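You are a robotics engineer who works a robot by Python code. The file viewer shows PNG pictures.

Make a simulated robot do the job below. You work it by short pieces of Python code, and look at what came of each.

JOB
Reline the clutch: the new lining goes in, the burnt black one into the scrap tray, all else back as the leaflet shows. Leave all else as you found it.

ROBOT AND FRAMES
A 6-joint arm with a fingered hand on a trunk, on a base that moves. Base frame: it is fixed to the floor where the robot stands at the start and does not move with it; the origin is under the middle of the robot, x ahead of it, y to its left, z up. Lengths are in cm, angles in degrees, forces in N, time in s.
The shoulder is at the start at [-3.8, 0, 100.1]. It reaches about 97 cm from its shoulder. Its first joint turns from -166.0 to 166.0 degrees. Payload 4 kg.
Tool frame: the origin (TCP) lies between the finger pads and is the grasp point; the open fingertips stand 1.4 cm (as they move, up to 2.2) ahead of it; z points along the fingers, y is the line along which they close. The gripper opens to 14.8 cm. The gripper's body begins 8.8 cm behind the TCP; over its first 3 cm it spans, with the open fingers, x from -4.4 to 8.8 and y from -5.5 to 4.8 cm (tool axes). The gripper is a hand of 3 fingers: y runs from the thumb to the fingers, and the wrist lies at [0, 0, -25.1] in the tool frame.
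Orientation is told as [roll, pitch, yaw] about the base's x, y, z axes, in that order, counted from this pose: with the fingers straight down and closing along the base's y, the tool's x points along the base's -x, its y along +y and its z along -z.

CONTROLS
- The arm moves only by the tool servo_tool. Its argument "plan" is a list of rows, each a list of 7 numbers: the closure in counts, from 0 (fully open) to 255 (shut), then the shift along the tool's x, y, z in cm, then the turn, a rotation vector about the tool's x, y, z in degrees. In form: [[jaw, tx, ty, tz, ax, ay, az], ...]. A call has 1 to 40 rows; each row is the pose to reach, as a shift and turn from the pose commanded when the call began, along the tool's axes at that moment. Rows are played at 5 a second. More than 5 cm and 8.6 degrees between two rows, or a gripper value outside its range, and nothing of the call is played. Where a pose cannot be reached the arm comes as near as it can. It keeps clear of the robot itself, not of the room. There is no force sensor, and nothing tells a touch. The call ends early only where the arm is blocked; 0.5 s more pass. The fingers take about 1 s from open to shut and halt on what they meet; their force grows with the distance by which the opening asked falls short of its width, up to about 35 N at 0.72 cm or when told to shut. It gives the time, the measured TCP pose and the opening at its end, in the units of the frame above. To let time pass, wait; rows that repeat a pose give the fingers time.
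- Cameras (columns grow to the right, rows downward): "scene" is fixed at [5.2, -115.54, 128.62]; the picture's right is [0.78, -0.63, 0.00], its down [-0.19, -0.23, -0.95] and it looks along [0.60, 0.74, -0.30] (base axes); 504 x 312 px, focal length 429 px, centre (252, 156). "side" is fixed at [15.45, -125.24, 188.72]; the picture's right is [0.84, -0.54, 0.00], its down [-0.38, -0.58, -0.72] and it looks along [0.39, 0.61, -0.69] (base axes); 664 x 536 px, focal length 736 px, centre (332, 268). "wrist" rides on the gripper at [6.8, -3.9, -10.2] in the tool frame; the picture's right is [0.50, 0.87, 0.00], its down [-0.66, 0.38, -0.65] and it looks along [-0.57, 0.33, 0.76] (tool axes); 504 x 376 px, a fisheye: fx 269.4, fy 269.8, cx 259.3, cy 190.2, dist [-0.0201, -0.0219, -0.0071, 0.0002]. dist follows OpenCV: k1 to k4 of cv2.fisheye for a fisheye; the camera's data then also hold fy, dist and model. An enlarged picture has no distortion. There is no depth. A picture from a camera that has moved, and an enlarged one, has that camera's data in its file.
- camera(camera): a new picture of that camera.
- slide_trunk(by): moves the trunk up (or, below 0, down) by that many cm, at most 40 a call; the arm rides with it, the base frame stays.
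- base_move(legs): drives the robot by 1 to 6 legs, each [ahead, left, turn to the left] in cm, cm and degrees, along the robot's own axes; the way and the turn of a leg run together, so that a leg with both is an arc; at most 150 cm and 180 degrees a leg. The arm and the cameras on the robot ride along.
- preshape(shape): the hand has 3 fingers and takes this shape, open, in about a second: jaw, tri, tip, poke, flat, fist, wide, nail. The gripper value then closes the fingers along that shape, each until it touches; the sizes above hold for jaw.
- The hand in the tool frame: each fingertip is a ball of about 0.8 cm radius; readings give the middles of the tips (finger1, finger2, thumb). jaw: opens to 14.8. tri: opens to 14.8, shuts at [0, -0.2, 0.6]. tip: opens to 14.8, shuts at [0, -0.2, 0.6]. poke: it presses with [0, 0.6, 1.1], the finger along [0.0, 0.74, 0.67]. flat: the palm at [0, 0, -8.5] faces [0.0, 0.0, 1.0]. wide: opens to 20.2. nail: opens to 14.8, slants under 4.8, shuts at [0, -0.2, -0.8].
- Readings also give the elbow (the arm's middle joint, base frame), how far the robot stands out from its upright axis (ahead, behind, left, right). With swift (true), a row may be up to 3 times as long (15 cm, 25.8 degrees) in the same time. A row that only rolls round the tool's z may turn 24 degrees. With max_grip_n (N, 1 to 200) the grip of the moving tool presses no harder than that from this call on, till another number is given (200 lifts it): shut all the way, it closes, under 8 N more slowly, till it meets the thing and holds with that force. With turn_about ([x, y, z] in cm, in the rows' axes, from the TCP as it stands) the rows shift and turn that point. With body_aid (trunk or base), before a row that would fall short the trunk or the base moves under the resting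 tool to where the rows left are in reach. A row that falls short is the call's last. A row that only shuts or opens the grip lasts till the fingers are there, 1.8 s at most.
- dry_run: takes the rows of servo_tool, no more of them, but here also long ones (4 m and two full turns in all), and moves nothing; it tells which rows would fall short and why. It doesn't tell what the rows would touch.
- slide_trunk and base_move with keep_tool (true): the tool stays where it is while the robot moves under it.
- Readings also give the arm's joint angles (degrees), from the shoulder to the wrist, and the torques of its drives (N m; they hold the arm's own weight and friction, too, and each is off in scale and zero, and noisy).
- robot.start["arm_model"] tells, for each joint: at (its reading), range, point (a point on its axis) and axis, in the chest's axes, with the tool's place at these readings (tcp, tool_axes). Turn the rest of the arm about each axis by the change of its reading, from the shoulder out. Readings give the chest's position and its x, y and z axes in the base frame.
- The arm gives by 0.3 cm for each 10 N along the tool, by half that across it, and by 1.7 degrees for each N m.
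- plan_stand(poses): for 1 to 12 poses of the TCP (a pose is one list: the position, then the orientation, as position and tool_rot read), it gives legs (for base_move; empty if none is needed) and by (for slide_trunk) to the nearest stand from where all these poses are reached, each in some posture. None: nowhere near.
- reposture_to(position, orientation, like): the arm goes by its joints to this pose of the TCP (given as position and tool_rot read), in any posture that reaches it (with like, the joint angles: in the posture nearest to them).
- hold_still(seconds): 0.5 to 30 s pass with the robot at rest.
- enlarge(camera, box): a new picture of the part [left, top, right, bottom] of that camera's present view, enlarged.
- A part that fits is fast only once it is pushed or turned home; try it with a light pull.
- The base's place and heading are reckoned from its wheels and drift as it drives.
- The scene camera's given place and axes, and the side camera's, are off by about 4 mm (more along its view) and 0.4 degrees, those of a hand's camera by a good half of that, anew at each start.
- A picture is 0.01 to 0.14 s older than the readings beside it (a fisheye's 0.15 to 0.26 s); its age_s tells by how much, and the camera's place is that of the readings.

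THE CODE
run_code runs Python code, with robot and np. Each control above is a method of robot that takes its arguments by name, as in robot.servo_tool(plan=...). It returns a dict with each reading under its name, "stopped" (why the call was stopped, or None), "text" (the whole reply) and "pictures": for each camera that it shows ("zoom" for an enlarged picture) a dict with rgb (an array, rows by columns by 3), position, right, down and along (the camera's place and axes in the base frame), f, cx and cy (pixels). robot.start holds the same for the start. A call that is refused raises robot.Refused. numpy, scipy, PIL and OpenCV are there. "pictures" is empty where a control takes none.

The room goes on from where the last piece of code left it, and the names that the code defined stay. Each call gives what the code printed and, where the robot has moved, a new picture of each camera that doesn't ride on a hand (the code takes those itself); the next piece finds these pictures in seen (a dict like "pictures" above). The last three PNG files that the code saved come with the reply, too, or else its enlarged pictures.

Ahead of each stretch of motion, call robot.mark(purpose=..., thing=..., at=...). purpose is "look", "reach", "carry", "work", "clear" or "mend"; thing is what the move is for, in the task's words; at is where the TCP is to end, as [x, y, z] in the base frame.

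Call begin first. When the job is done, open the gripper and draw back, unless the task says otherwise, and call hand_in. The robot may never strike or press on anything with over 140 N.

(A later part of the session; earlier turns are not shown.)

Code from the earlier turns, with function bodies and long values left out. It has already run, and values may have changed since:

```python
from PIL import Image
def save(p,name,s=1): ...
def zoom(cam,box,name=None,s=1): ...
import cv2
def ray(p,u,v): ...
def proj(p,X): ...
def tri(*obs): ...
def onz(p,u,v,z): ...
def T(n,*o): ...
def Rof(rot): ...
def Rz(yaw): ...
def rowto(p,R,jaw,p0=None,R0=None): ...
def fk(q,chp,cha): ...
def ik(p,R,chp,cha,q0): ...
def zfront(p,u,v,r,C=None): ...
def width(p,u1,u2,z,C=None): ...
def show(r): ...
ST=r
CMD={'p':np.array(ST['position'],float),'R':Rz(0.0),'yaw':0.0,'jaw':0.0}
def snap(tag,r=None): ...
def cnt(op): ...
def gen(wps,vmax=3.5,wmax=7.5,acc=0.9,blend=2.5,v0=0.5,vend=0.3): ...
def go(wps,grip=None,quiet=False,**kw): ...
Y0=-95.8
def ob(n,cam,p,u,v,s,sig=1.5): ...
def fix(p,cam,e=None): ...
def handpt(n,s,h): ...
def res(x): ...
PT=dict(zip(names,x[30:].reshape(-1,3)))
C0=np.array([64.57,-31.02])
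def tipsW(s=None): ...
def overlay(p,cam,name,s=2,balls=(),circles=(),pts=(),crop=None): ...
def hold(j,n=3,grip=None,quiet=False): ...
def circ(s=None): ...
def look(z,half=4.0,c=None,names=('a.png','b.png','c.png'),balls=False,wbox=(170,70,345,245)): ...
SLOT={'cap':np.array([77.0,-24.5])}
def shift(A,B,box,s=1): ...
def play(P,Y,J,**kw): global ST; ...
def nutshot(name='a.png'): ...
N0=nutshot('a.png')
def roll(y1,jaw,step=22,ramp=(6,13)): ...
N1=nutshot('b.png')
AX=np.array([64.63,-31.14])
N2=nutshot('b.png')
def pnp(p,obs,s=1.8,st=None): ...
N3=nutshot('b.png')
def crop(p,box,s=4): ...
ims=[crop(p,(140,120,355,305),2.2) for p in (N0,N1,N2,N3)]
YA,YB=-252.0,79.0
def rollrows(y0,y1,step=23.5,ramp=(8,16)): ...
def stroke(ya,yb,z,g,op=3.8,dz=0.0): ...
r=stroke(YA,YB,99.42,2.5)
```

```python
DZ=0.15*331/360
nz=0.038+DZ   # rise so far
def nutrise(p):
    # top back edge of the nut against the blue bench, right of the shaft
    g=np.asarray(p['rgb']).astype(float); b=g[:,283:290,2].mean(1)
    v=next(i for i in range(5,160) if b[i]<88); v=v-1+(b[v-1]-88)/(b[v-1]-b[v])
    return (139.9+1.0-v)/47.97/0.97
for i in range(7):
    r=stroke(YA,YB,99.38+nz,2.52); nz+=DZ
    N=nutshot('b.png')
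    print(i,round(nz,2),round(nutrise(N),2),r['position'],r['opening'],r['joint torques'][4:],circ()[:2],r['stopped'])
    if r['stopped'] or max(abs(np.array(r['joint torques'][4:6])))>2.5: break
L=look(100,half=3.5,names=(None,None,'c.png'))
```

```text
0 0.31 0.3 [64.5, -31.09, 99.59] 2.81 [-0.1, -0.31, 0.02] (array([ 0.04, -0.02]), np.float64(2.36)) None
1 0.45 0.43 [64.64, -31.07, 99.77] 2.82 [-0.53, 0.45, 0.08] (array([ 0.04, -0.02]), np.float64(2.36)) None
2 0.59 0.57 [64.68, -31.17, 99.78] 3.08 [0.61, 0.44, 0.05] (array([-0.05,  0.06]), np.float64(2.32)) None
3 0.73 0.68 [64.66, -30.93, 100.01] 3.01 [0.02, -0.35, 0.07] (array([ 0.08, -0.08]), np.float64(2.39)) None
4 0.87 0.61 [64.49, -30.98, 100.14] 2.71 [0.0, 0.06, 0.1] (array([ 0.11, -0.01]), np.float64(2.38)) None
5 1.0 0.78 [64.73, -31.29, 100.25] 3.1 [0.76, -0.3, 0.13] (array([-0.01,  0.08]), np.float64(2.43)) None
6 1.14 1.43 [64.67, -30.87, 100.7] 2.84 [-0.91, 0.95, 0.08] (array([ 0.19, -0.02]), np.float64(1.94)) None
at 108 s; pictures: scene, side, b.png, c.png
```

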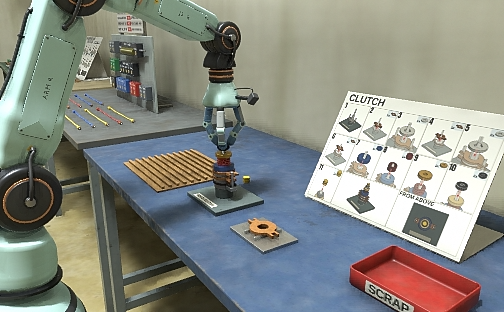

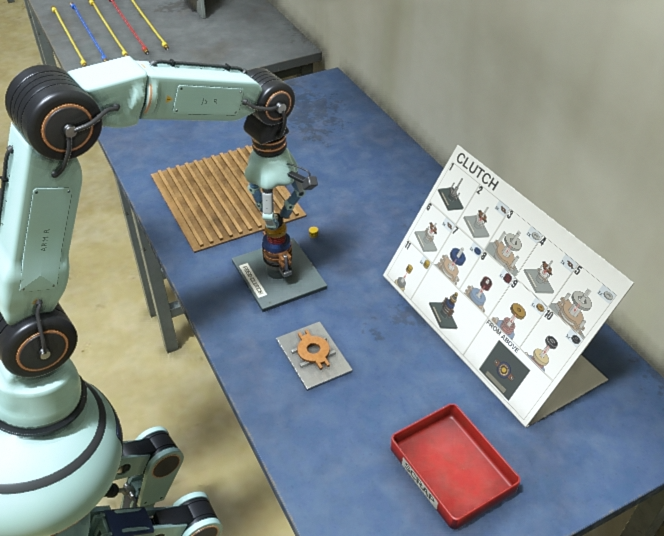

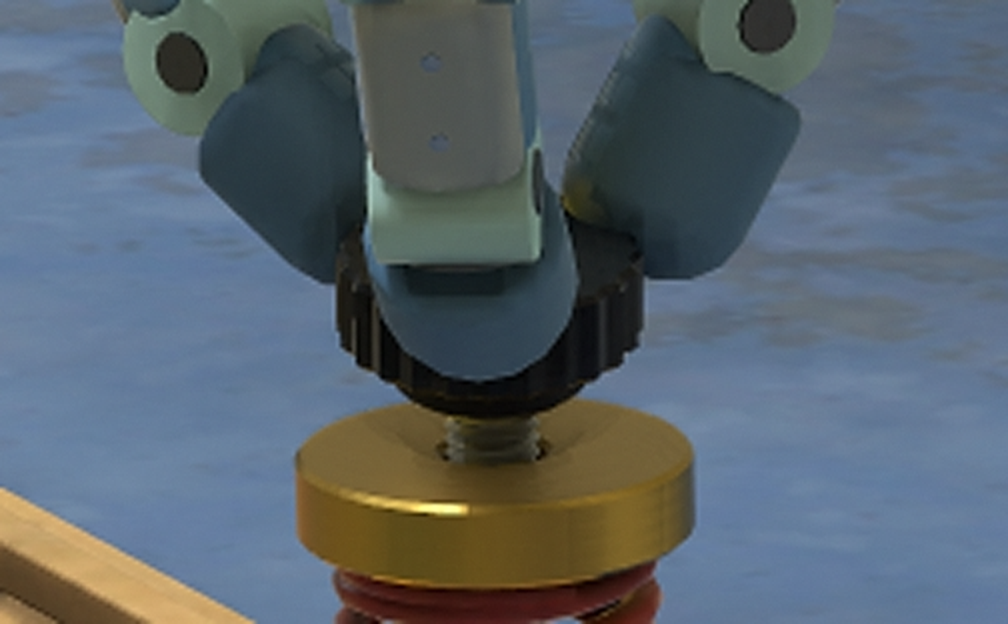

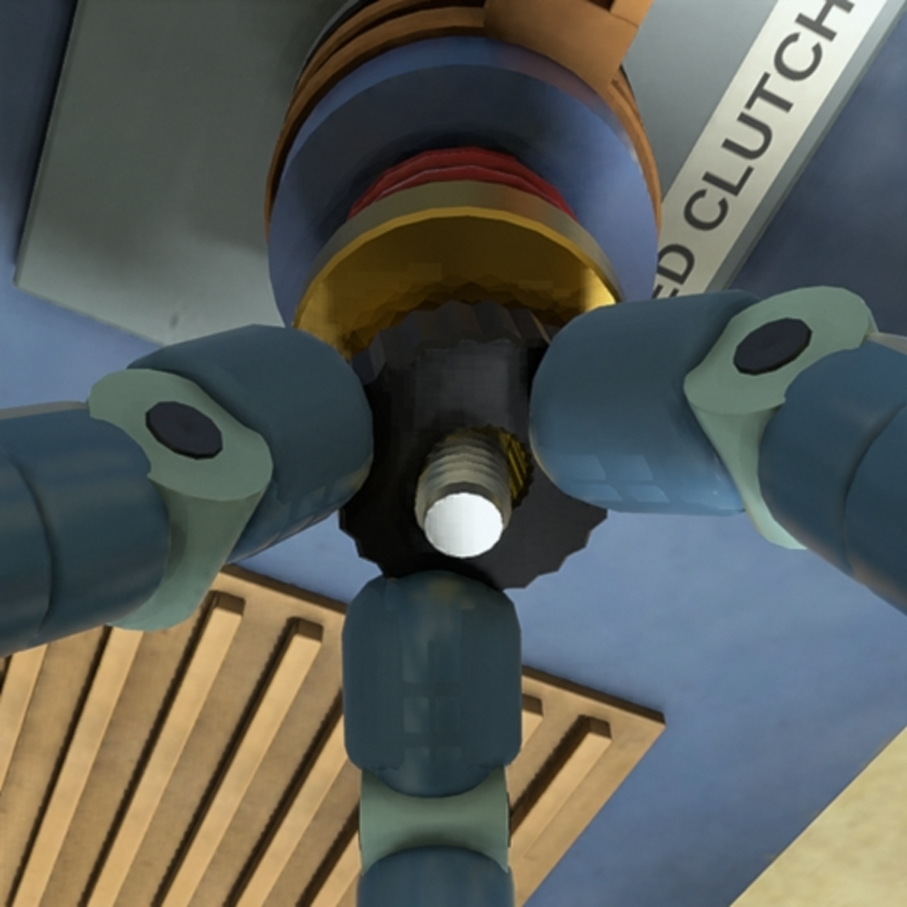

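```python
robot.mark(purpose='mend',thing='knurled nut',at=[*AX,99.9])
z0=CMD['p'][2]
b=rollrows(YB,Y0)
P=[np.r_[AX,z0]]*2+[np.r_[AX,z] for z in np.linspace(z0,99.9,len(b))]
r=play(P,[YB]*2+b,[cnt(4.3)]*len(P)); show(r)
N5=nutshot('a.png'); L=look(100,half=3,names=(None,'b.png','c.png')); print(nutrise(N5))
```

```text
t 111.3 pos [64.63, -31.01, 99.92] rot [0.1, 0.0, -95.8] open 4.4 stopped None
 tips [[2.53, 1.52, 0.57], [-2.46, 1.44, 0.6], [0.02, -2.96, 0.54]] q [-3.2, 4.1, 0.0, 98.0, -0.7, 66.5, 9.4]
 tq [-1.26, -14.46, -0.26, -7.28, -0.02, 0.15, -0.05] base [21.32, -33.28, -0.1] chest [14.77, -33.45, 100.78]
1.73453605688959
at 111 s; pictures: scene, side, a.png, b.png, c.png
```

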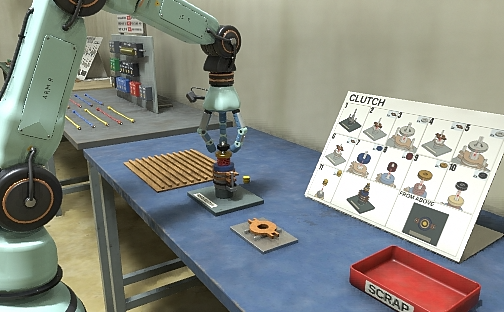

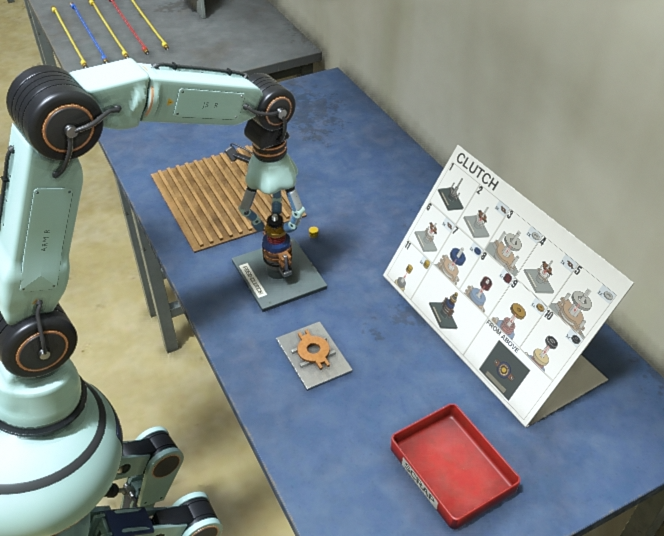

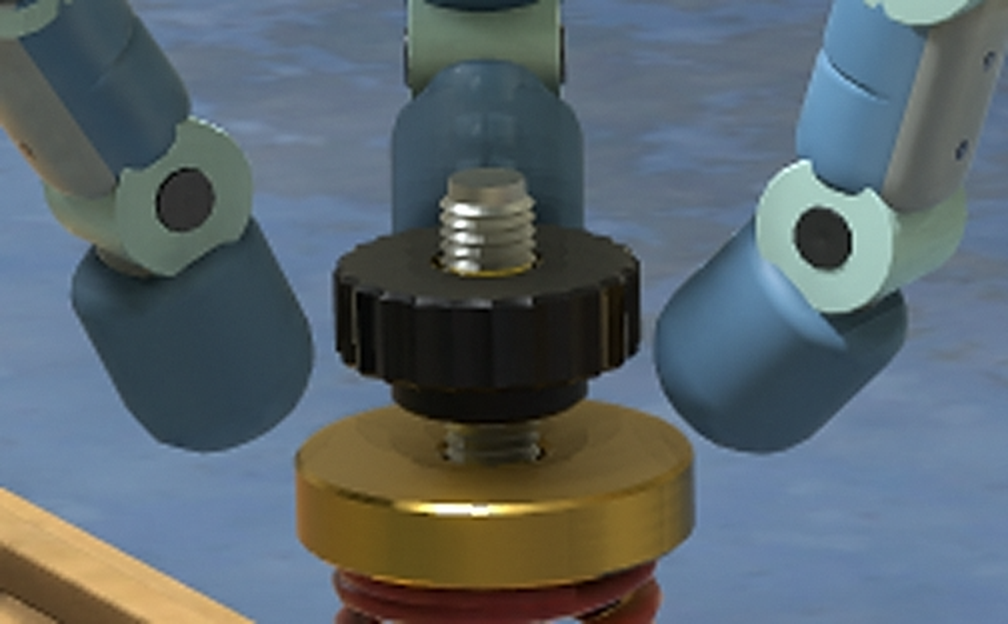

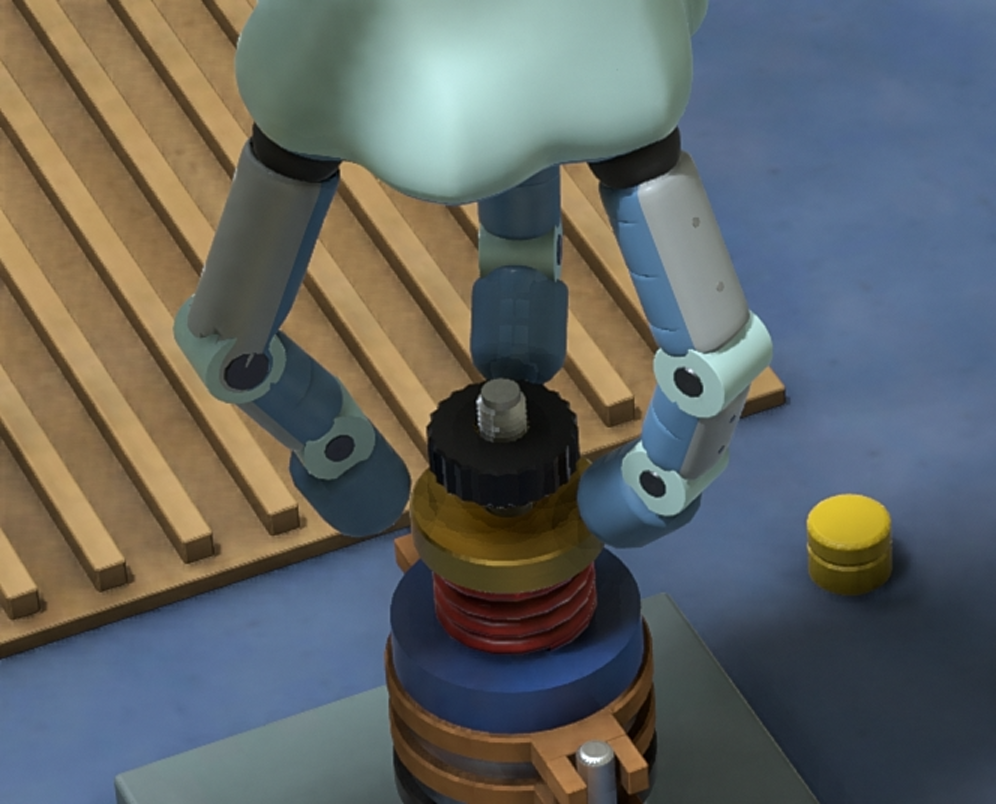

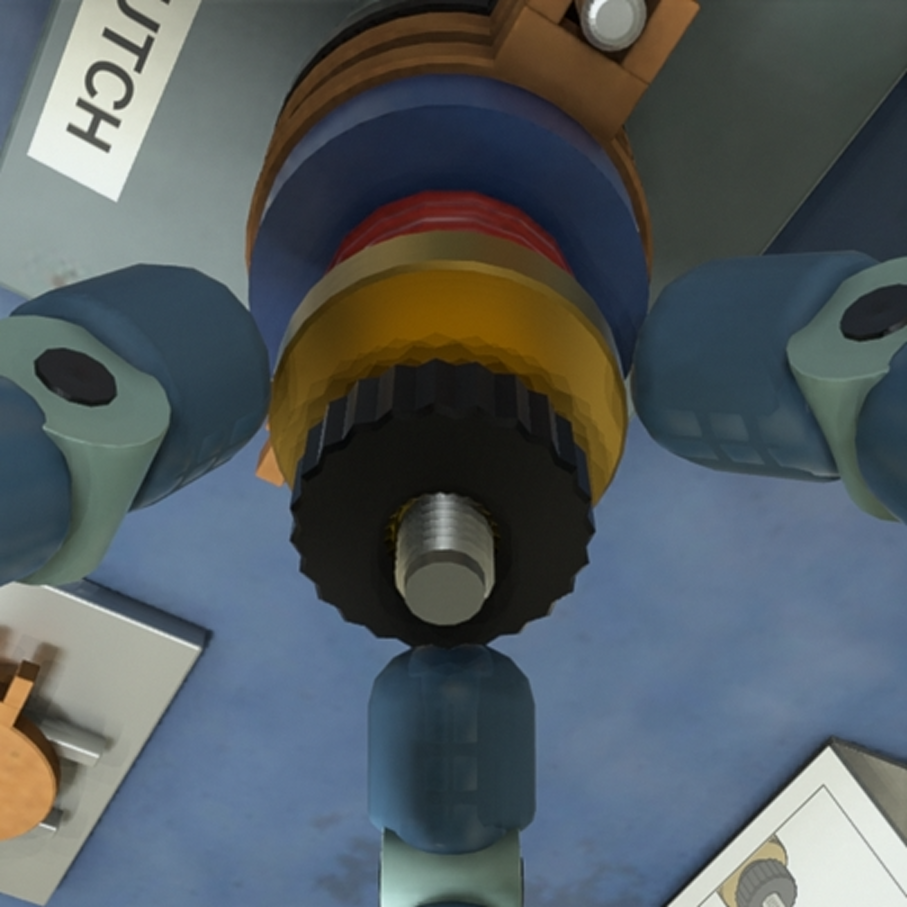

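```python
robot.mark(purpose='work',thing='knurled nut',at=[*AX,101])
r=play([np.r_[AX,z] for z in (99.95,99.95,99.95,100.05,100.25,100.5,100.8)],[Y0]*7,[cnt(3.2)]+[cnt(2.52)]*6); show(r); print(circ())
N6=nutshot('a.png'); L=look(100,half=3,names=(None,None,'c.png'))
```

```text
t 113.6 pos [64.71, -31.03, 100.78] rot [0.1, 0.0, -95.6] open 3.27 stopped None
 tips [[1.57, 1.1, 0.29], [-1.82, 0.78, 0.38], [0.02, -1.88, 0.37]] q [-3.2, 3.8, 0.0, 96.9, -0.7, 68.0, 9.1]
 tq [-1.78, -15.59, -0.28, -8.49, 0.69, -0.1, 0.09] base [21.32, -33.28, -0.1] chest [14.78, -33.47, 100.78]
(array([-0.04,  0.04]), np.float64(2.25), array([ 64.75, -31.07, 100.43]))
at 114 s; pictures: scene, side, a.png, c.png
```

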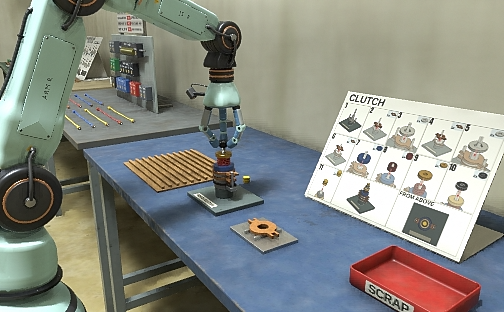

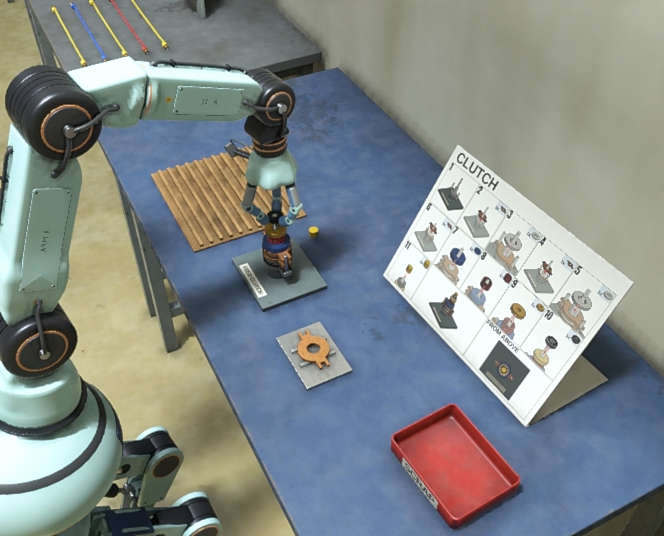

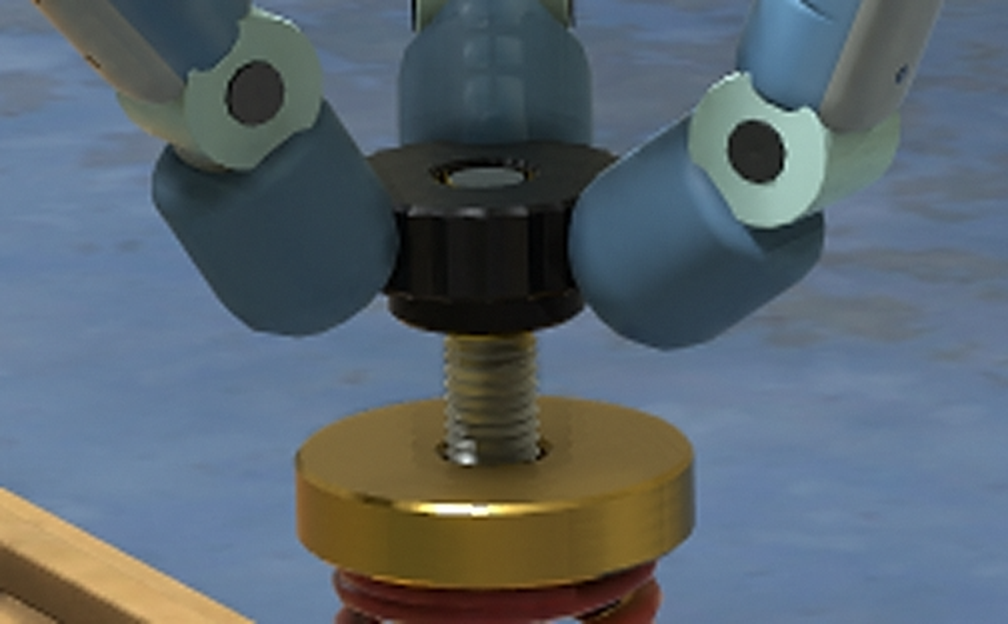

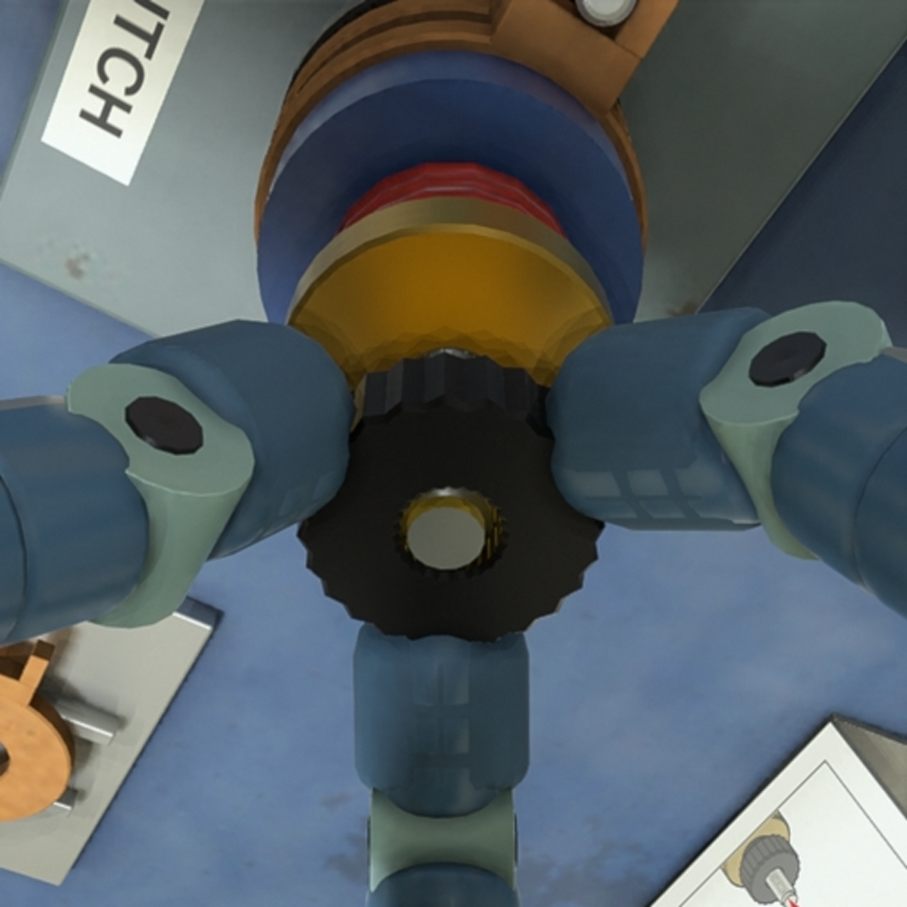

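```python
SLOT['nut']=np.array([77.5,-31.0]); c=SLOT['nut']
robot.mark(purpose='carry',thing='knurled nut',at=[*c,86.47])
r=go([((*AX,103.0),None,None,0.8),((*AX,105.5),None,None),((*c,105),None,None),((*c,88),None,None),((*c,86.47),None,None,0.5)],blend=4,vend=0.15)
L=look(85.5,c=c,half=3,names=('a.png',None,'c.png'))
```

```text
rows 21 cmd [ 77.5  -31.    86.47] -95.8 211.58108108108107
t 118.3 pos [77.5, -30.84, 86.42] rot [0.1, 0.0, -95.6] open 3.26 stopped None
 tips [[1.86, 1.01, 0.38], [-1.6, 1.02, 0.35], [0.02, -1.88, 0.37]] q [-2.4, 30.6, 0.0, 77.8, -0.5, 60.2, 8.4]
 tq [-0.34, -22.39, 0.07, -6.38, 0.09, 0.12, 0.01] base [21.32, -33.28, -0.1] chest [14.77, -33.44, 100.78]
at 118 s; pictures: scene, side, a.png, c.png
```

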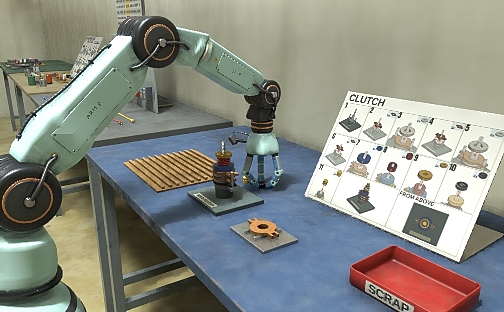

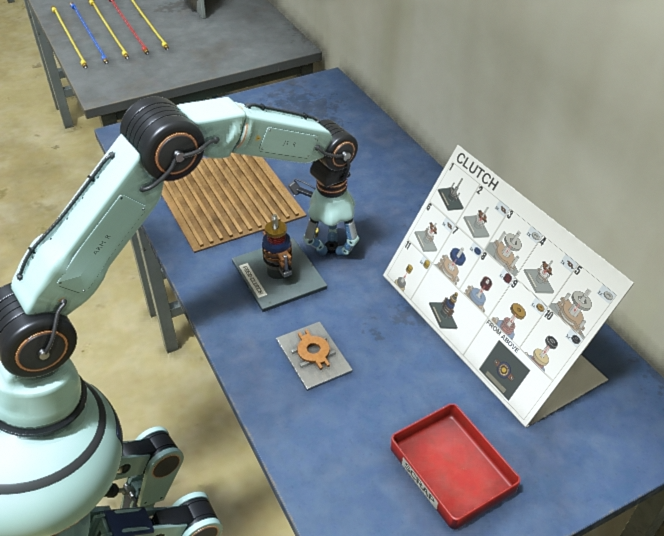

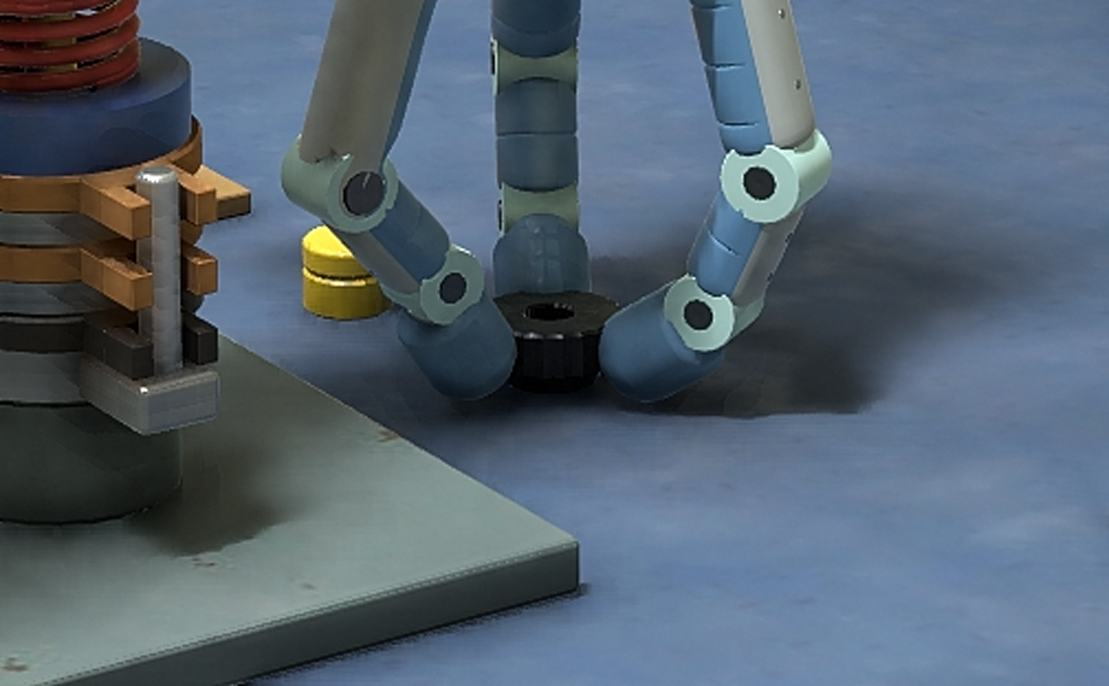

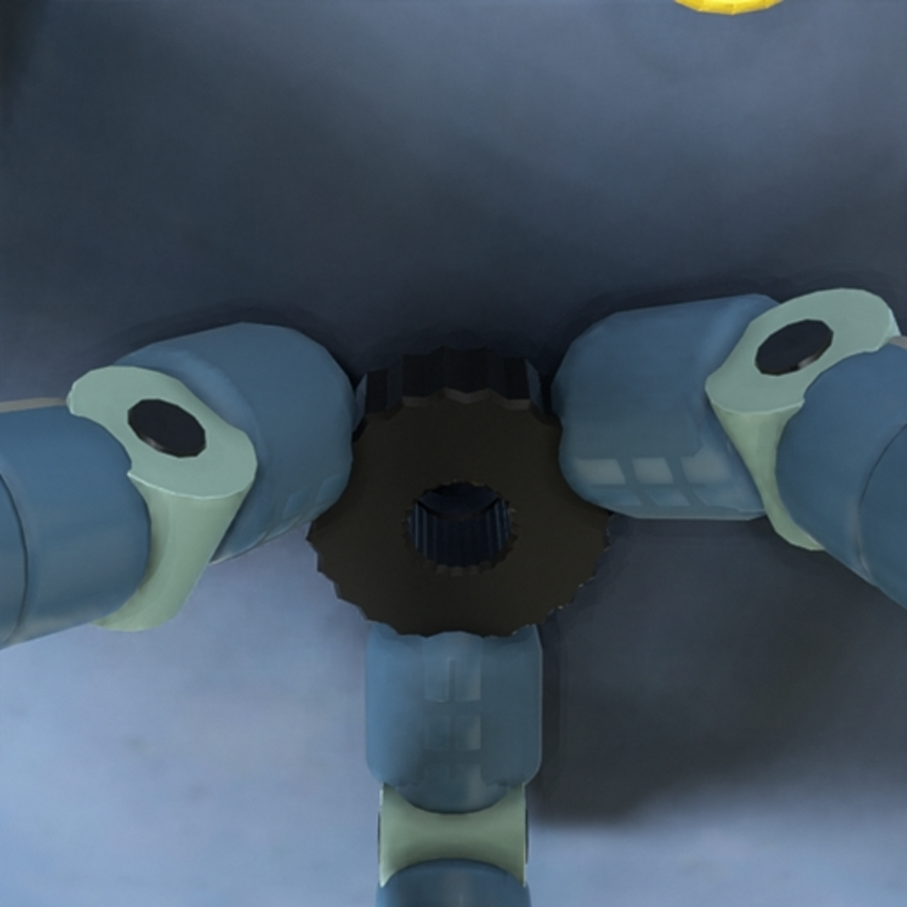

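```python
def release(w,op=None,dz=0.05,n=4):
    op=w+1.2 if op is None else op
    p=CMD['p'].copy(); o0=14.8*(1-CMD['jaw']/255)
    os=np.linspace(max(o0,w-0.7),op,n+1)[1:]
    return play([p+[0,0,dz*(i+1)/n] for i in range(n)],[CMD['yaw']]*n,[cnt(o) for o in os])
robot.mark(purpose='clear',thing='knurled nut',at=[*c,86.55])
r=release(3.2,4.4)
L=look(85.5,c=c,half=3,names=(None,None,'a.png')); Wnut=L[2]; STnut=ST
eu=np.array([np.cos(np.radians(-5.8)),np.sin(np.radians(-5.8))]); ev=np.array([-eu[1],eu[0]])
def rack(u,v): return PT['slat0 R'][:2]+u*eu+v*ev
SLOT.update(washer=rack(18.77,7),spring=rack(12.14,7),stack=rack(3.31,7)); print(SLOT)
robot.mark(purpose='reach',thing='brass washer',at=[*AX,98.5])
r=go([((*c,90),None,None),((76.5,-31,104.5),None,cnt(5.2)),((*AX,104.5),None,cnt(5.6)),((*AX,98.5),None,cnt(5.6))],blend=4)
L=look(97,half=3,names=('b.png',None,'c.png'))
```

```text
{'cap': array([ 77. , -24.5]), 'nut': array([ 77.5, -31. ]), 'washer': array([ 74.427, -10.351]), 'spring': array([67.83 , -9.681]), 'stack': array([59.046, -8.788])}
rows 15 cmd [ 64.63 -31.14  98.5 ] -95.8 158.51351351351354
t 123.4 pos [64.52, -31.01, 98.52] rot [0.1, 0.0, -95.6] open 5.64 stopped None
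 tips [[3.13, 1.67, 0.65], [-3.04, 1.77, 0.58], [-0.01, -3.61, 0.64]] q [-3.2, 4.6, 0.0, 99.6, -0.7, 64.4, 9.2]
 tq [-0.35, -15.79, -0.43, -6.95, 0.09, 0.07, 0.03] base [21.32, -33.28, -0.1] chest [14.79, -33.44, 100.78]
at 123 s; pictures: scene, side, a.png, b.png, c.png
```

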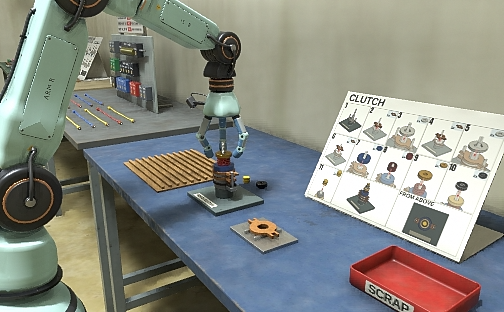

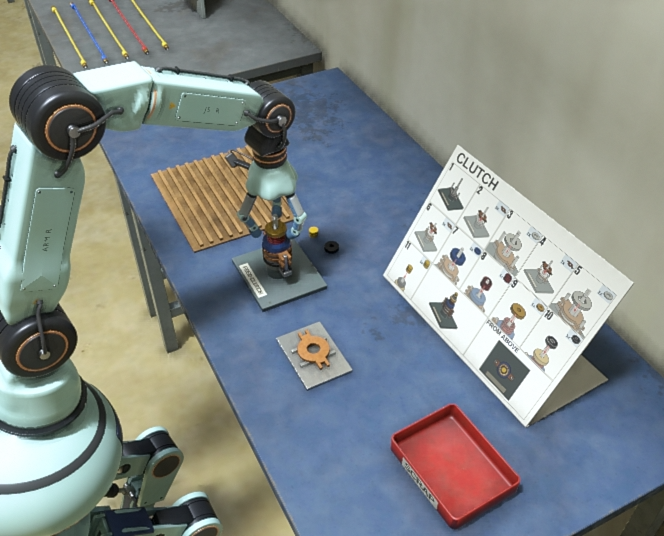

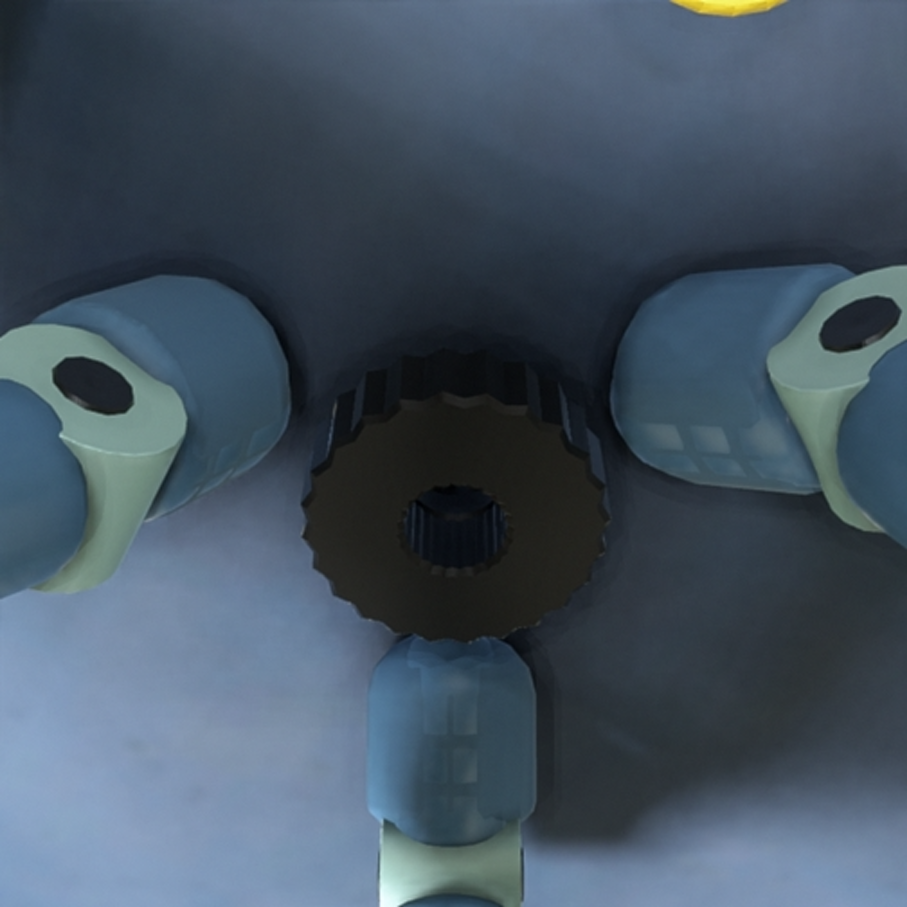

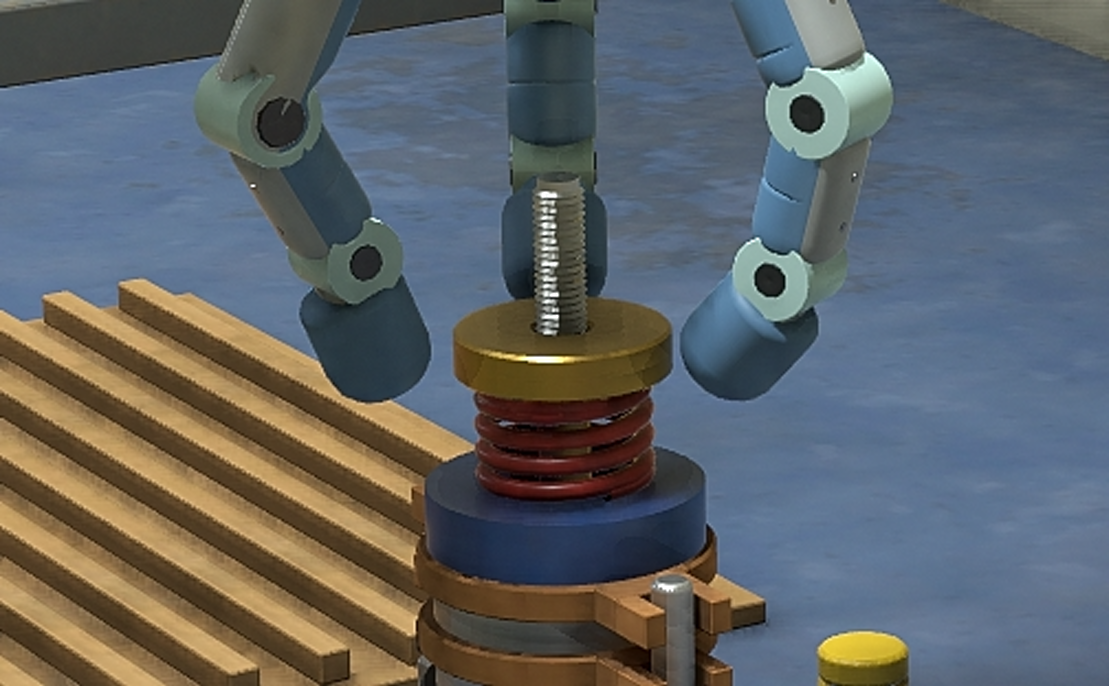

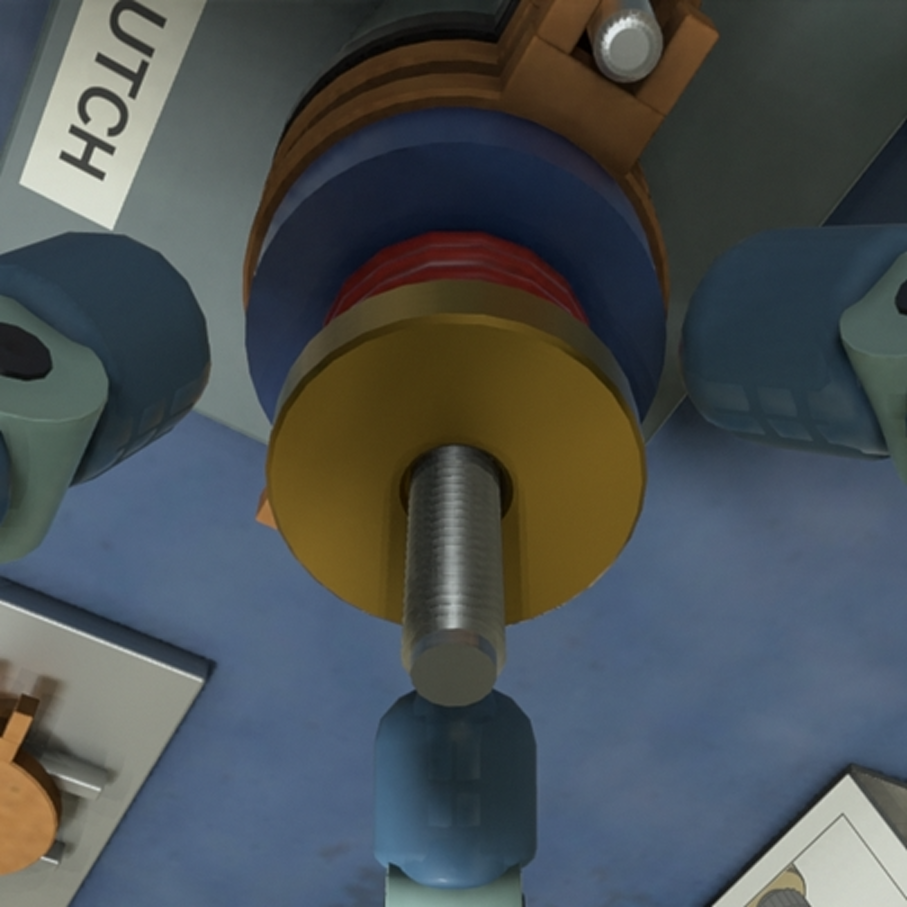

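```python
def grip(op,z=None,n=3):
    p=CMD['p'].copy()
    if z is not None: p[2]=z
    o0=14.8*(1-CMD['jaw']/255)
    r=play([p]*n,[CMD['yaw']]*n,[cnt(o) for o in [0.5*(o0+op)]+[op]*(n-1)]); return r
robot.mark(purpose='carry',thing='brass washer',at=[*SLOT['washer'],87.8])
r=grip(3.5,98.42); show(r); print(circ())
r=go([((*AX,103.0),None,None,0.8)],v0=0.2); print(circ())
L=look(101,half=3,names=('b.png',None,'c.png'))
```

```text
t 125.0 pos [64.48, -31.07, 98.65] rot [0.2, 0.0, -95.6] open 3.94 stopped None
 tips [[1.95, 0.89, 0.33], [-2.01, 1.02, 0.32], [0.04, -1.87, 0.23]] q [-3.2, 4.6, 0.0, 99.4, -0.7, 64.5, 9.1]
 tq [-0.49, -12.07, -0.48, -4.36, 0.16, 0.36, 0.03] base [21.33, -33.28, -0.1] chest [14.76, -33.45, 100.78]
(array([-0.05,  0.24]), np.float64(2.62), array([ 64.71, -31.15,  98.36]))
rows 7 cmd [ 64.63 -31.14 103.  ] -95.8 194.69594594594594
t 126.8 pos [64.51, -31.04, 102.97] rot [0.2, 0.0, -95.6] open 3.72 stopped None
 tips [[1.95, 0.89, 0.33], [-2.02, 0.93, 0.26], [0.02, -1.95, 0.28]] q [-3.2, 2.8, 0.0, 94.5, -0.6, 71.3, 9.0]
 tq [-0.54, -14.77, -0.06, -7.67, 0.04, 0.55, 0.05] base [21.33, -33.28, -0.1] chest [14.79, -33.44, 100.78]
(array([-0.04,  0.17]), np.float64(2.64), array([ 64.67, -31.1 , 102.68]))
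at 127 s; pictures: scene, side, b.png, c.png
```

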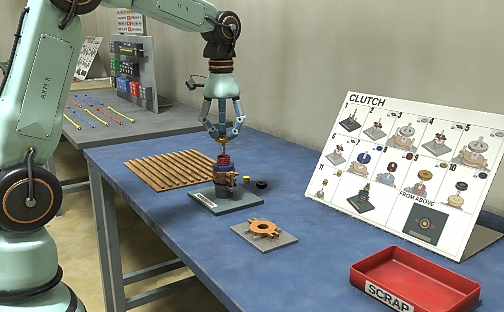

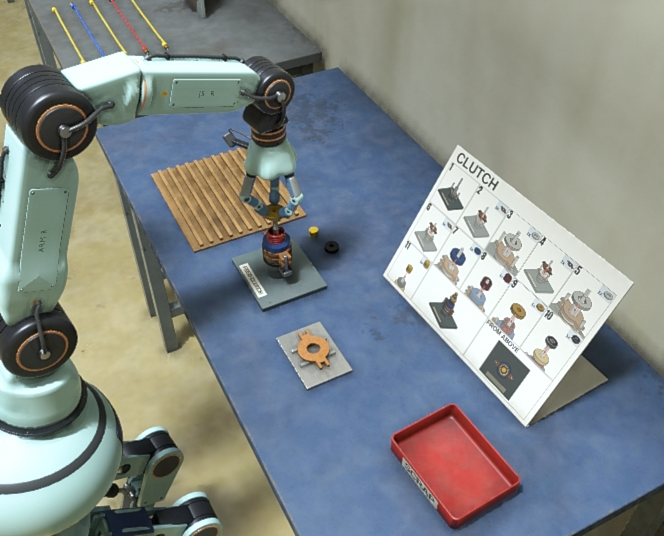

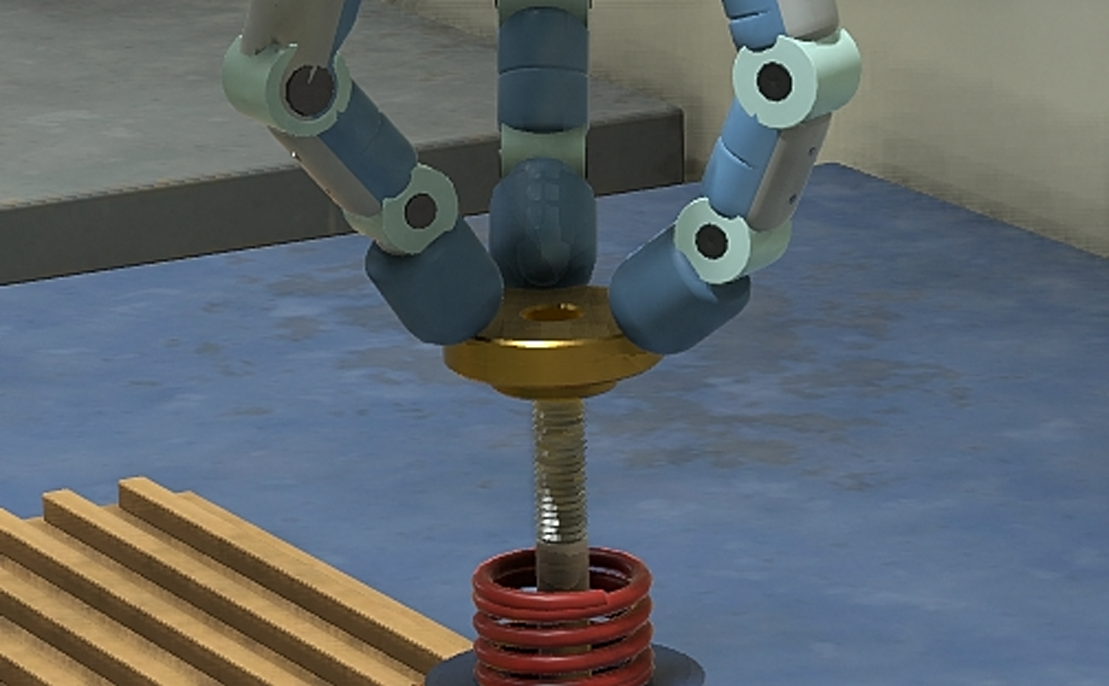

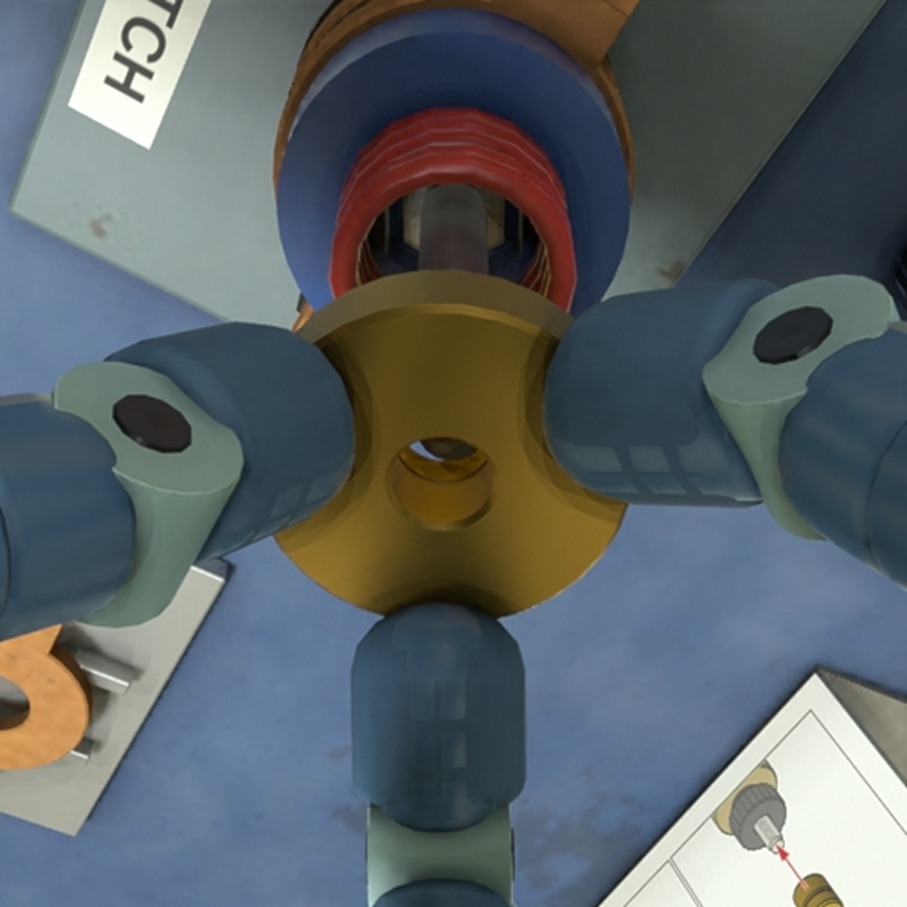

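```python
Sf,Df,Wf=fix(L[0],'scene'),fix(L[1],'side'),fix(L[2],'wrist')
print('spigot bot',zfront(Sf,553/2.2,399/2.2,1.25),'rim bot',zfront(Sf,553/2.2,386/2.2,2.1),'rim top',zfront(Sf,553/2.2,343/2.2,2.05))
print('bore top',tri((Sf,553/2.2,312/2.2),(Wf,441/1.8,484/1.8)))
print('shaft',proj(Wf,PT['shaft'])*1.8, proj(Sf,PT['shaft'])*2.2)
save(zoom('wrist',[232,135,282,185]),'a.png',1.6)
save(zoom('side',[250,195,300,235]),'b.png',1.5)
save(nutshot(),'c.png',2)
```

```text
spigot bot 100.30906553168208 rim bot 100.79645762948505 rim top 101.6131066471863
bore top (array([ 64.42 , -31.112, 101.706]), [0.02, 0.02])
shaft [[457.597 419.058]] [[557.616 380.407]]
at 127 s; pictures: b.png, a.png, c.png
```

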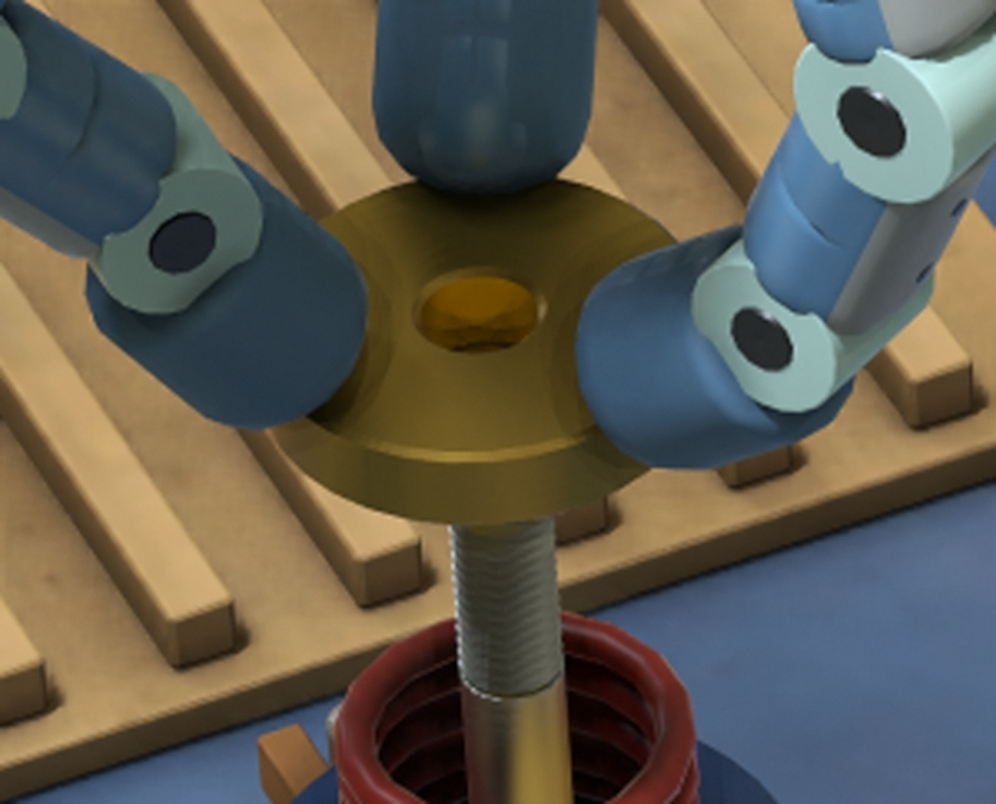

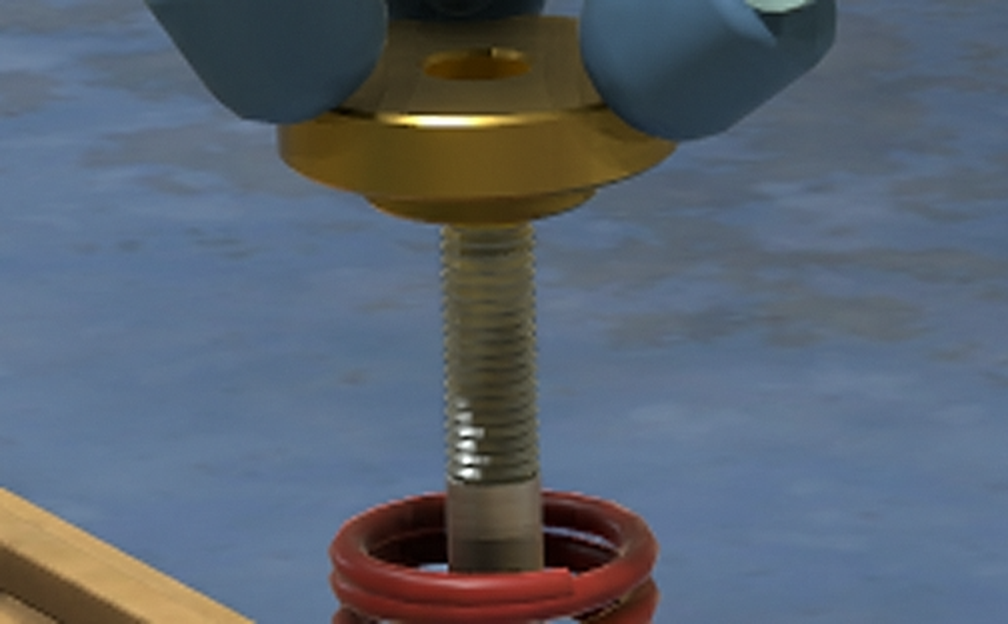

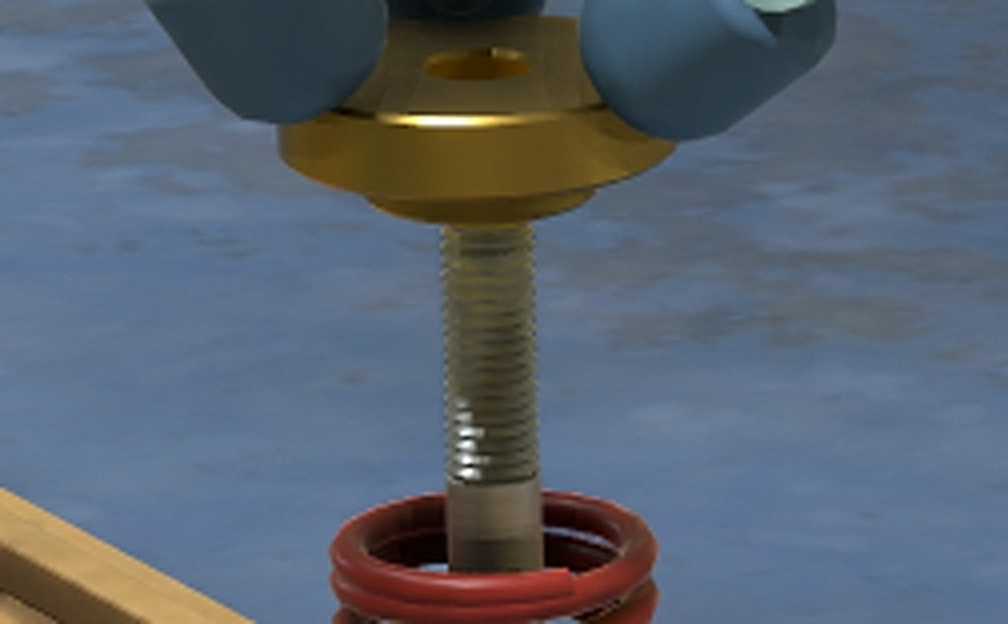

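```python
robot.mark(purpose='mend',thing='brass washer',at=[*AX,97.75])
a2=AX+[0.11,0.05]
r=go([((*a2,103.0),None,None,0.3),((*a2,102.2),None,None,0.4),((*AX,98.9),None,None,0.9)],v0=0.2,vend=0.2,blend=0.1)
L=look(98,half=3,names=('a.png',None,None))
```

```text
rows 7 cmd [ 64.63 -31.14  98.9 ] -95.8 194.69594594594594
t 128.7 pos [64.54, -30.99, 99.03] rot [0.1, 0.0, -95.6] open 3.45 stopped None
 tips [[2.2, 1.44, 0.67], [-2.3, 1.34, 0.69], [-0.06, -2.55, 0.59]] q [-3.2, 4.6, 0.0, 98.9, -0.7, 65.2, 9.2]
 tq [-0.86, -14.09, -0.23, -6.6, 0.03, 0.08, 0.03] base [21.32, -33.28, -0.1] chest [14.78, -33.44, 100.78]
at 129 s; pictures: scene, side, a.png
```

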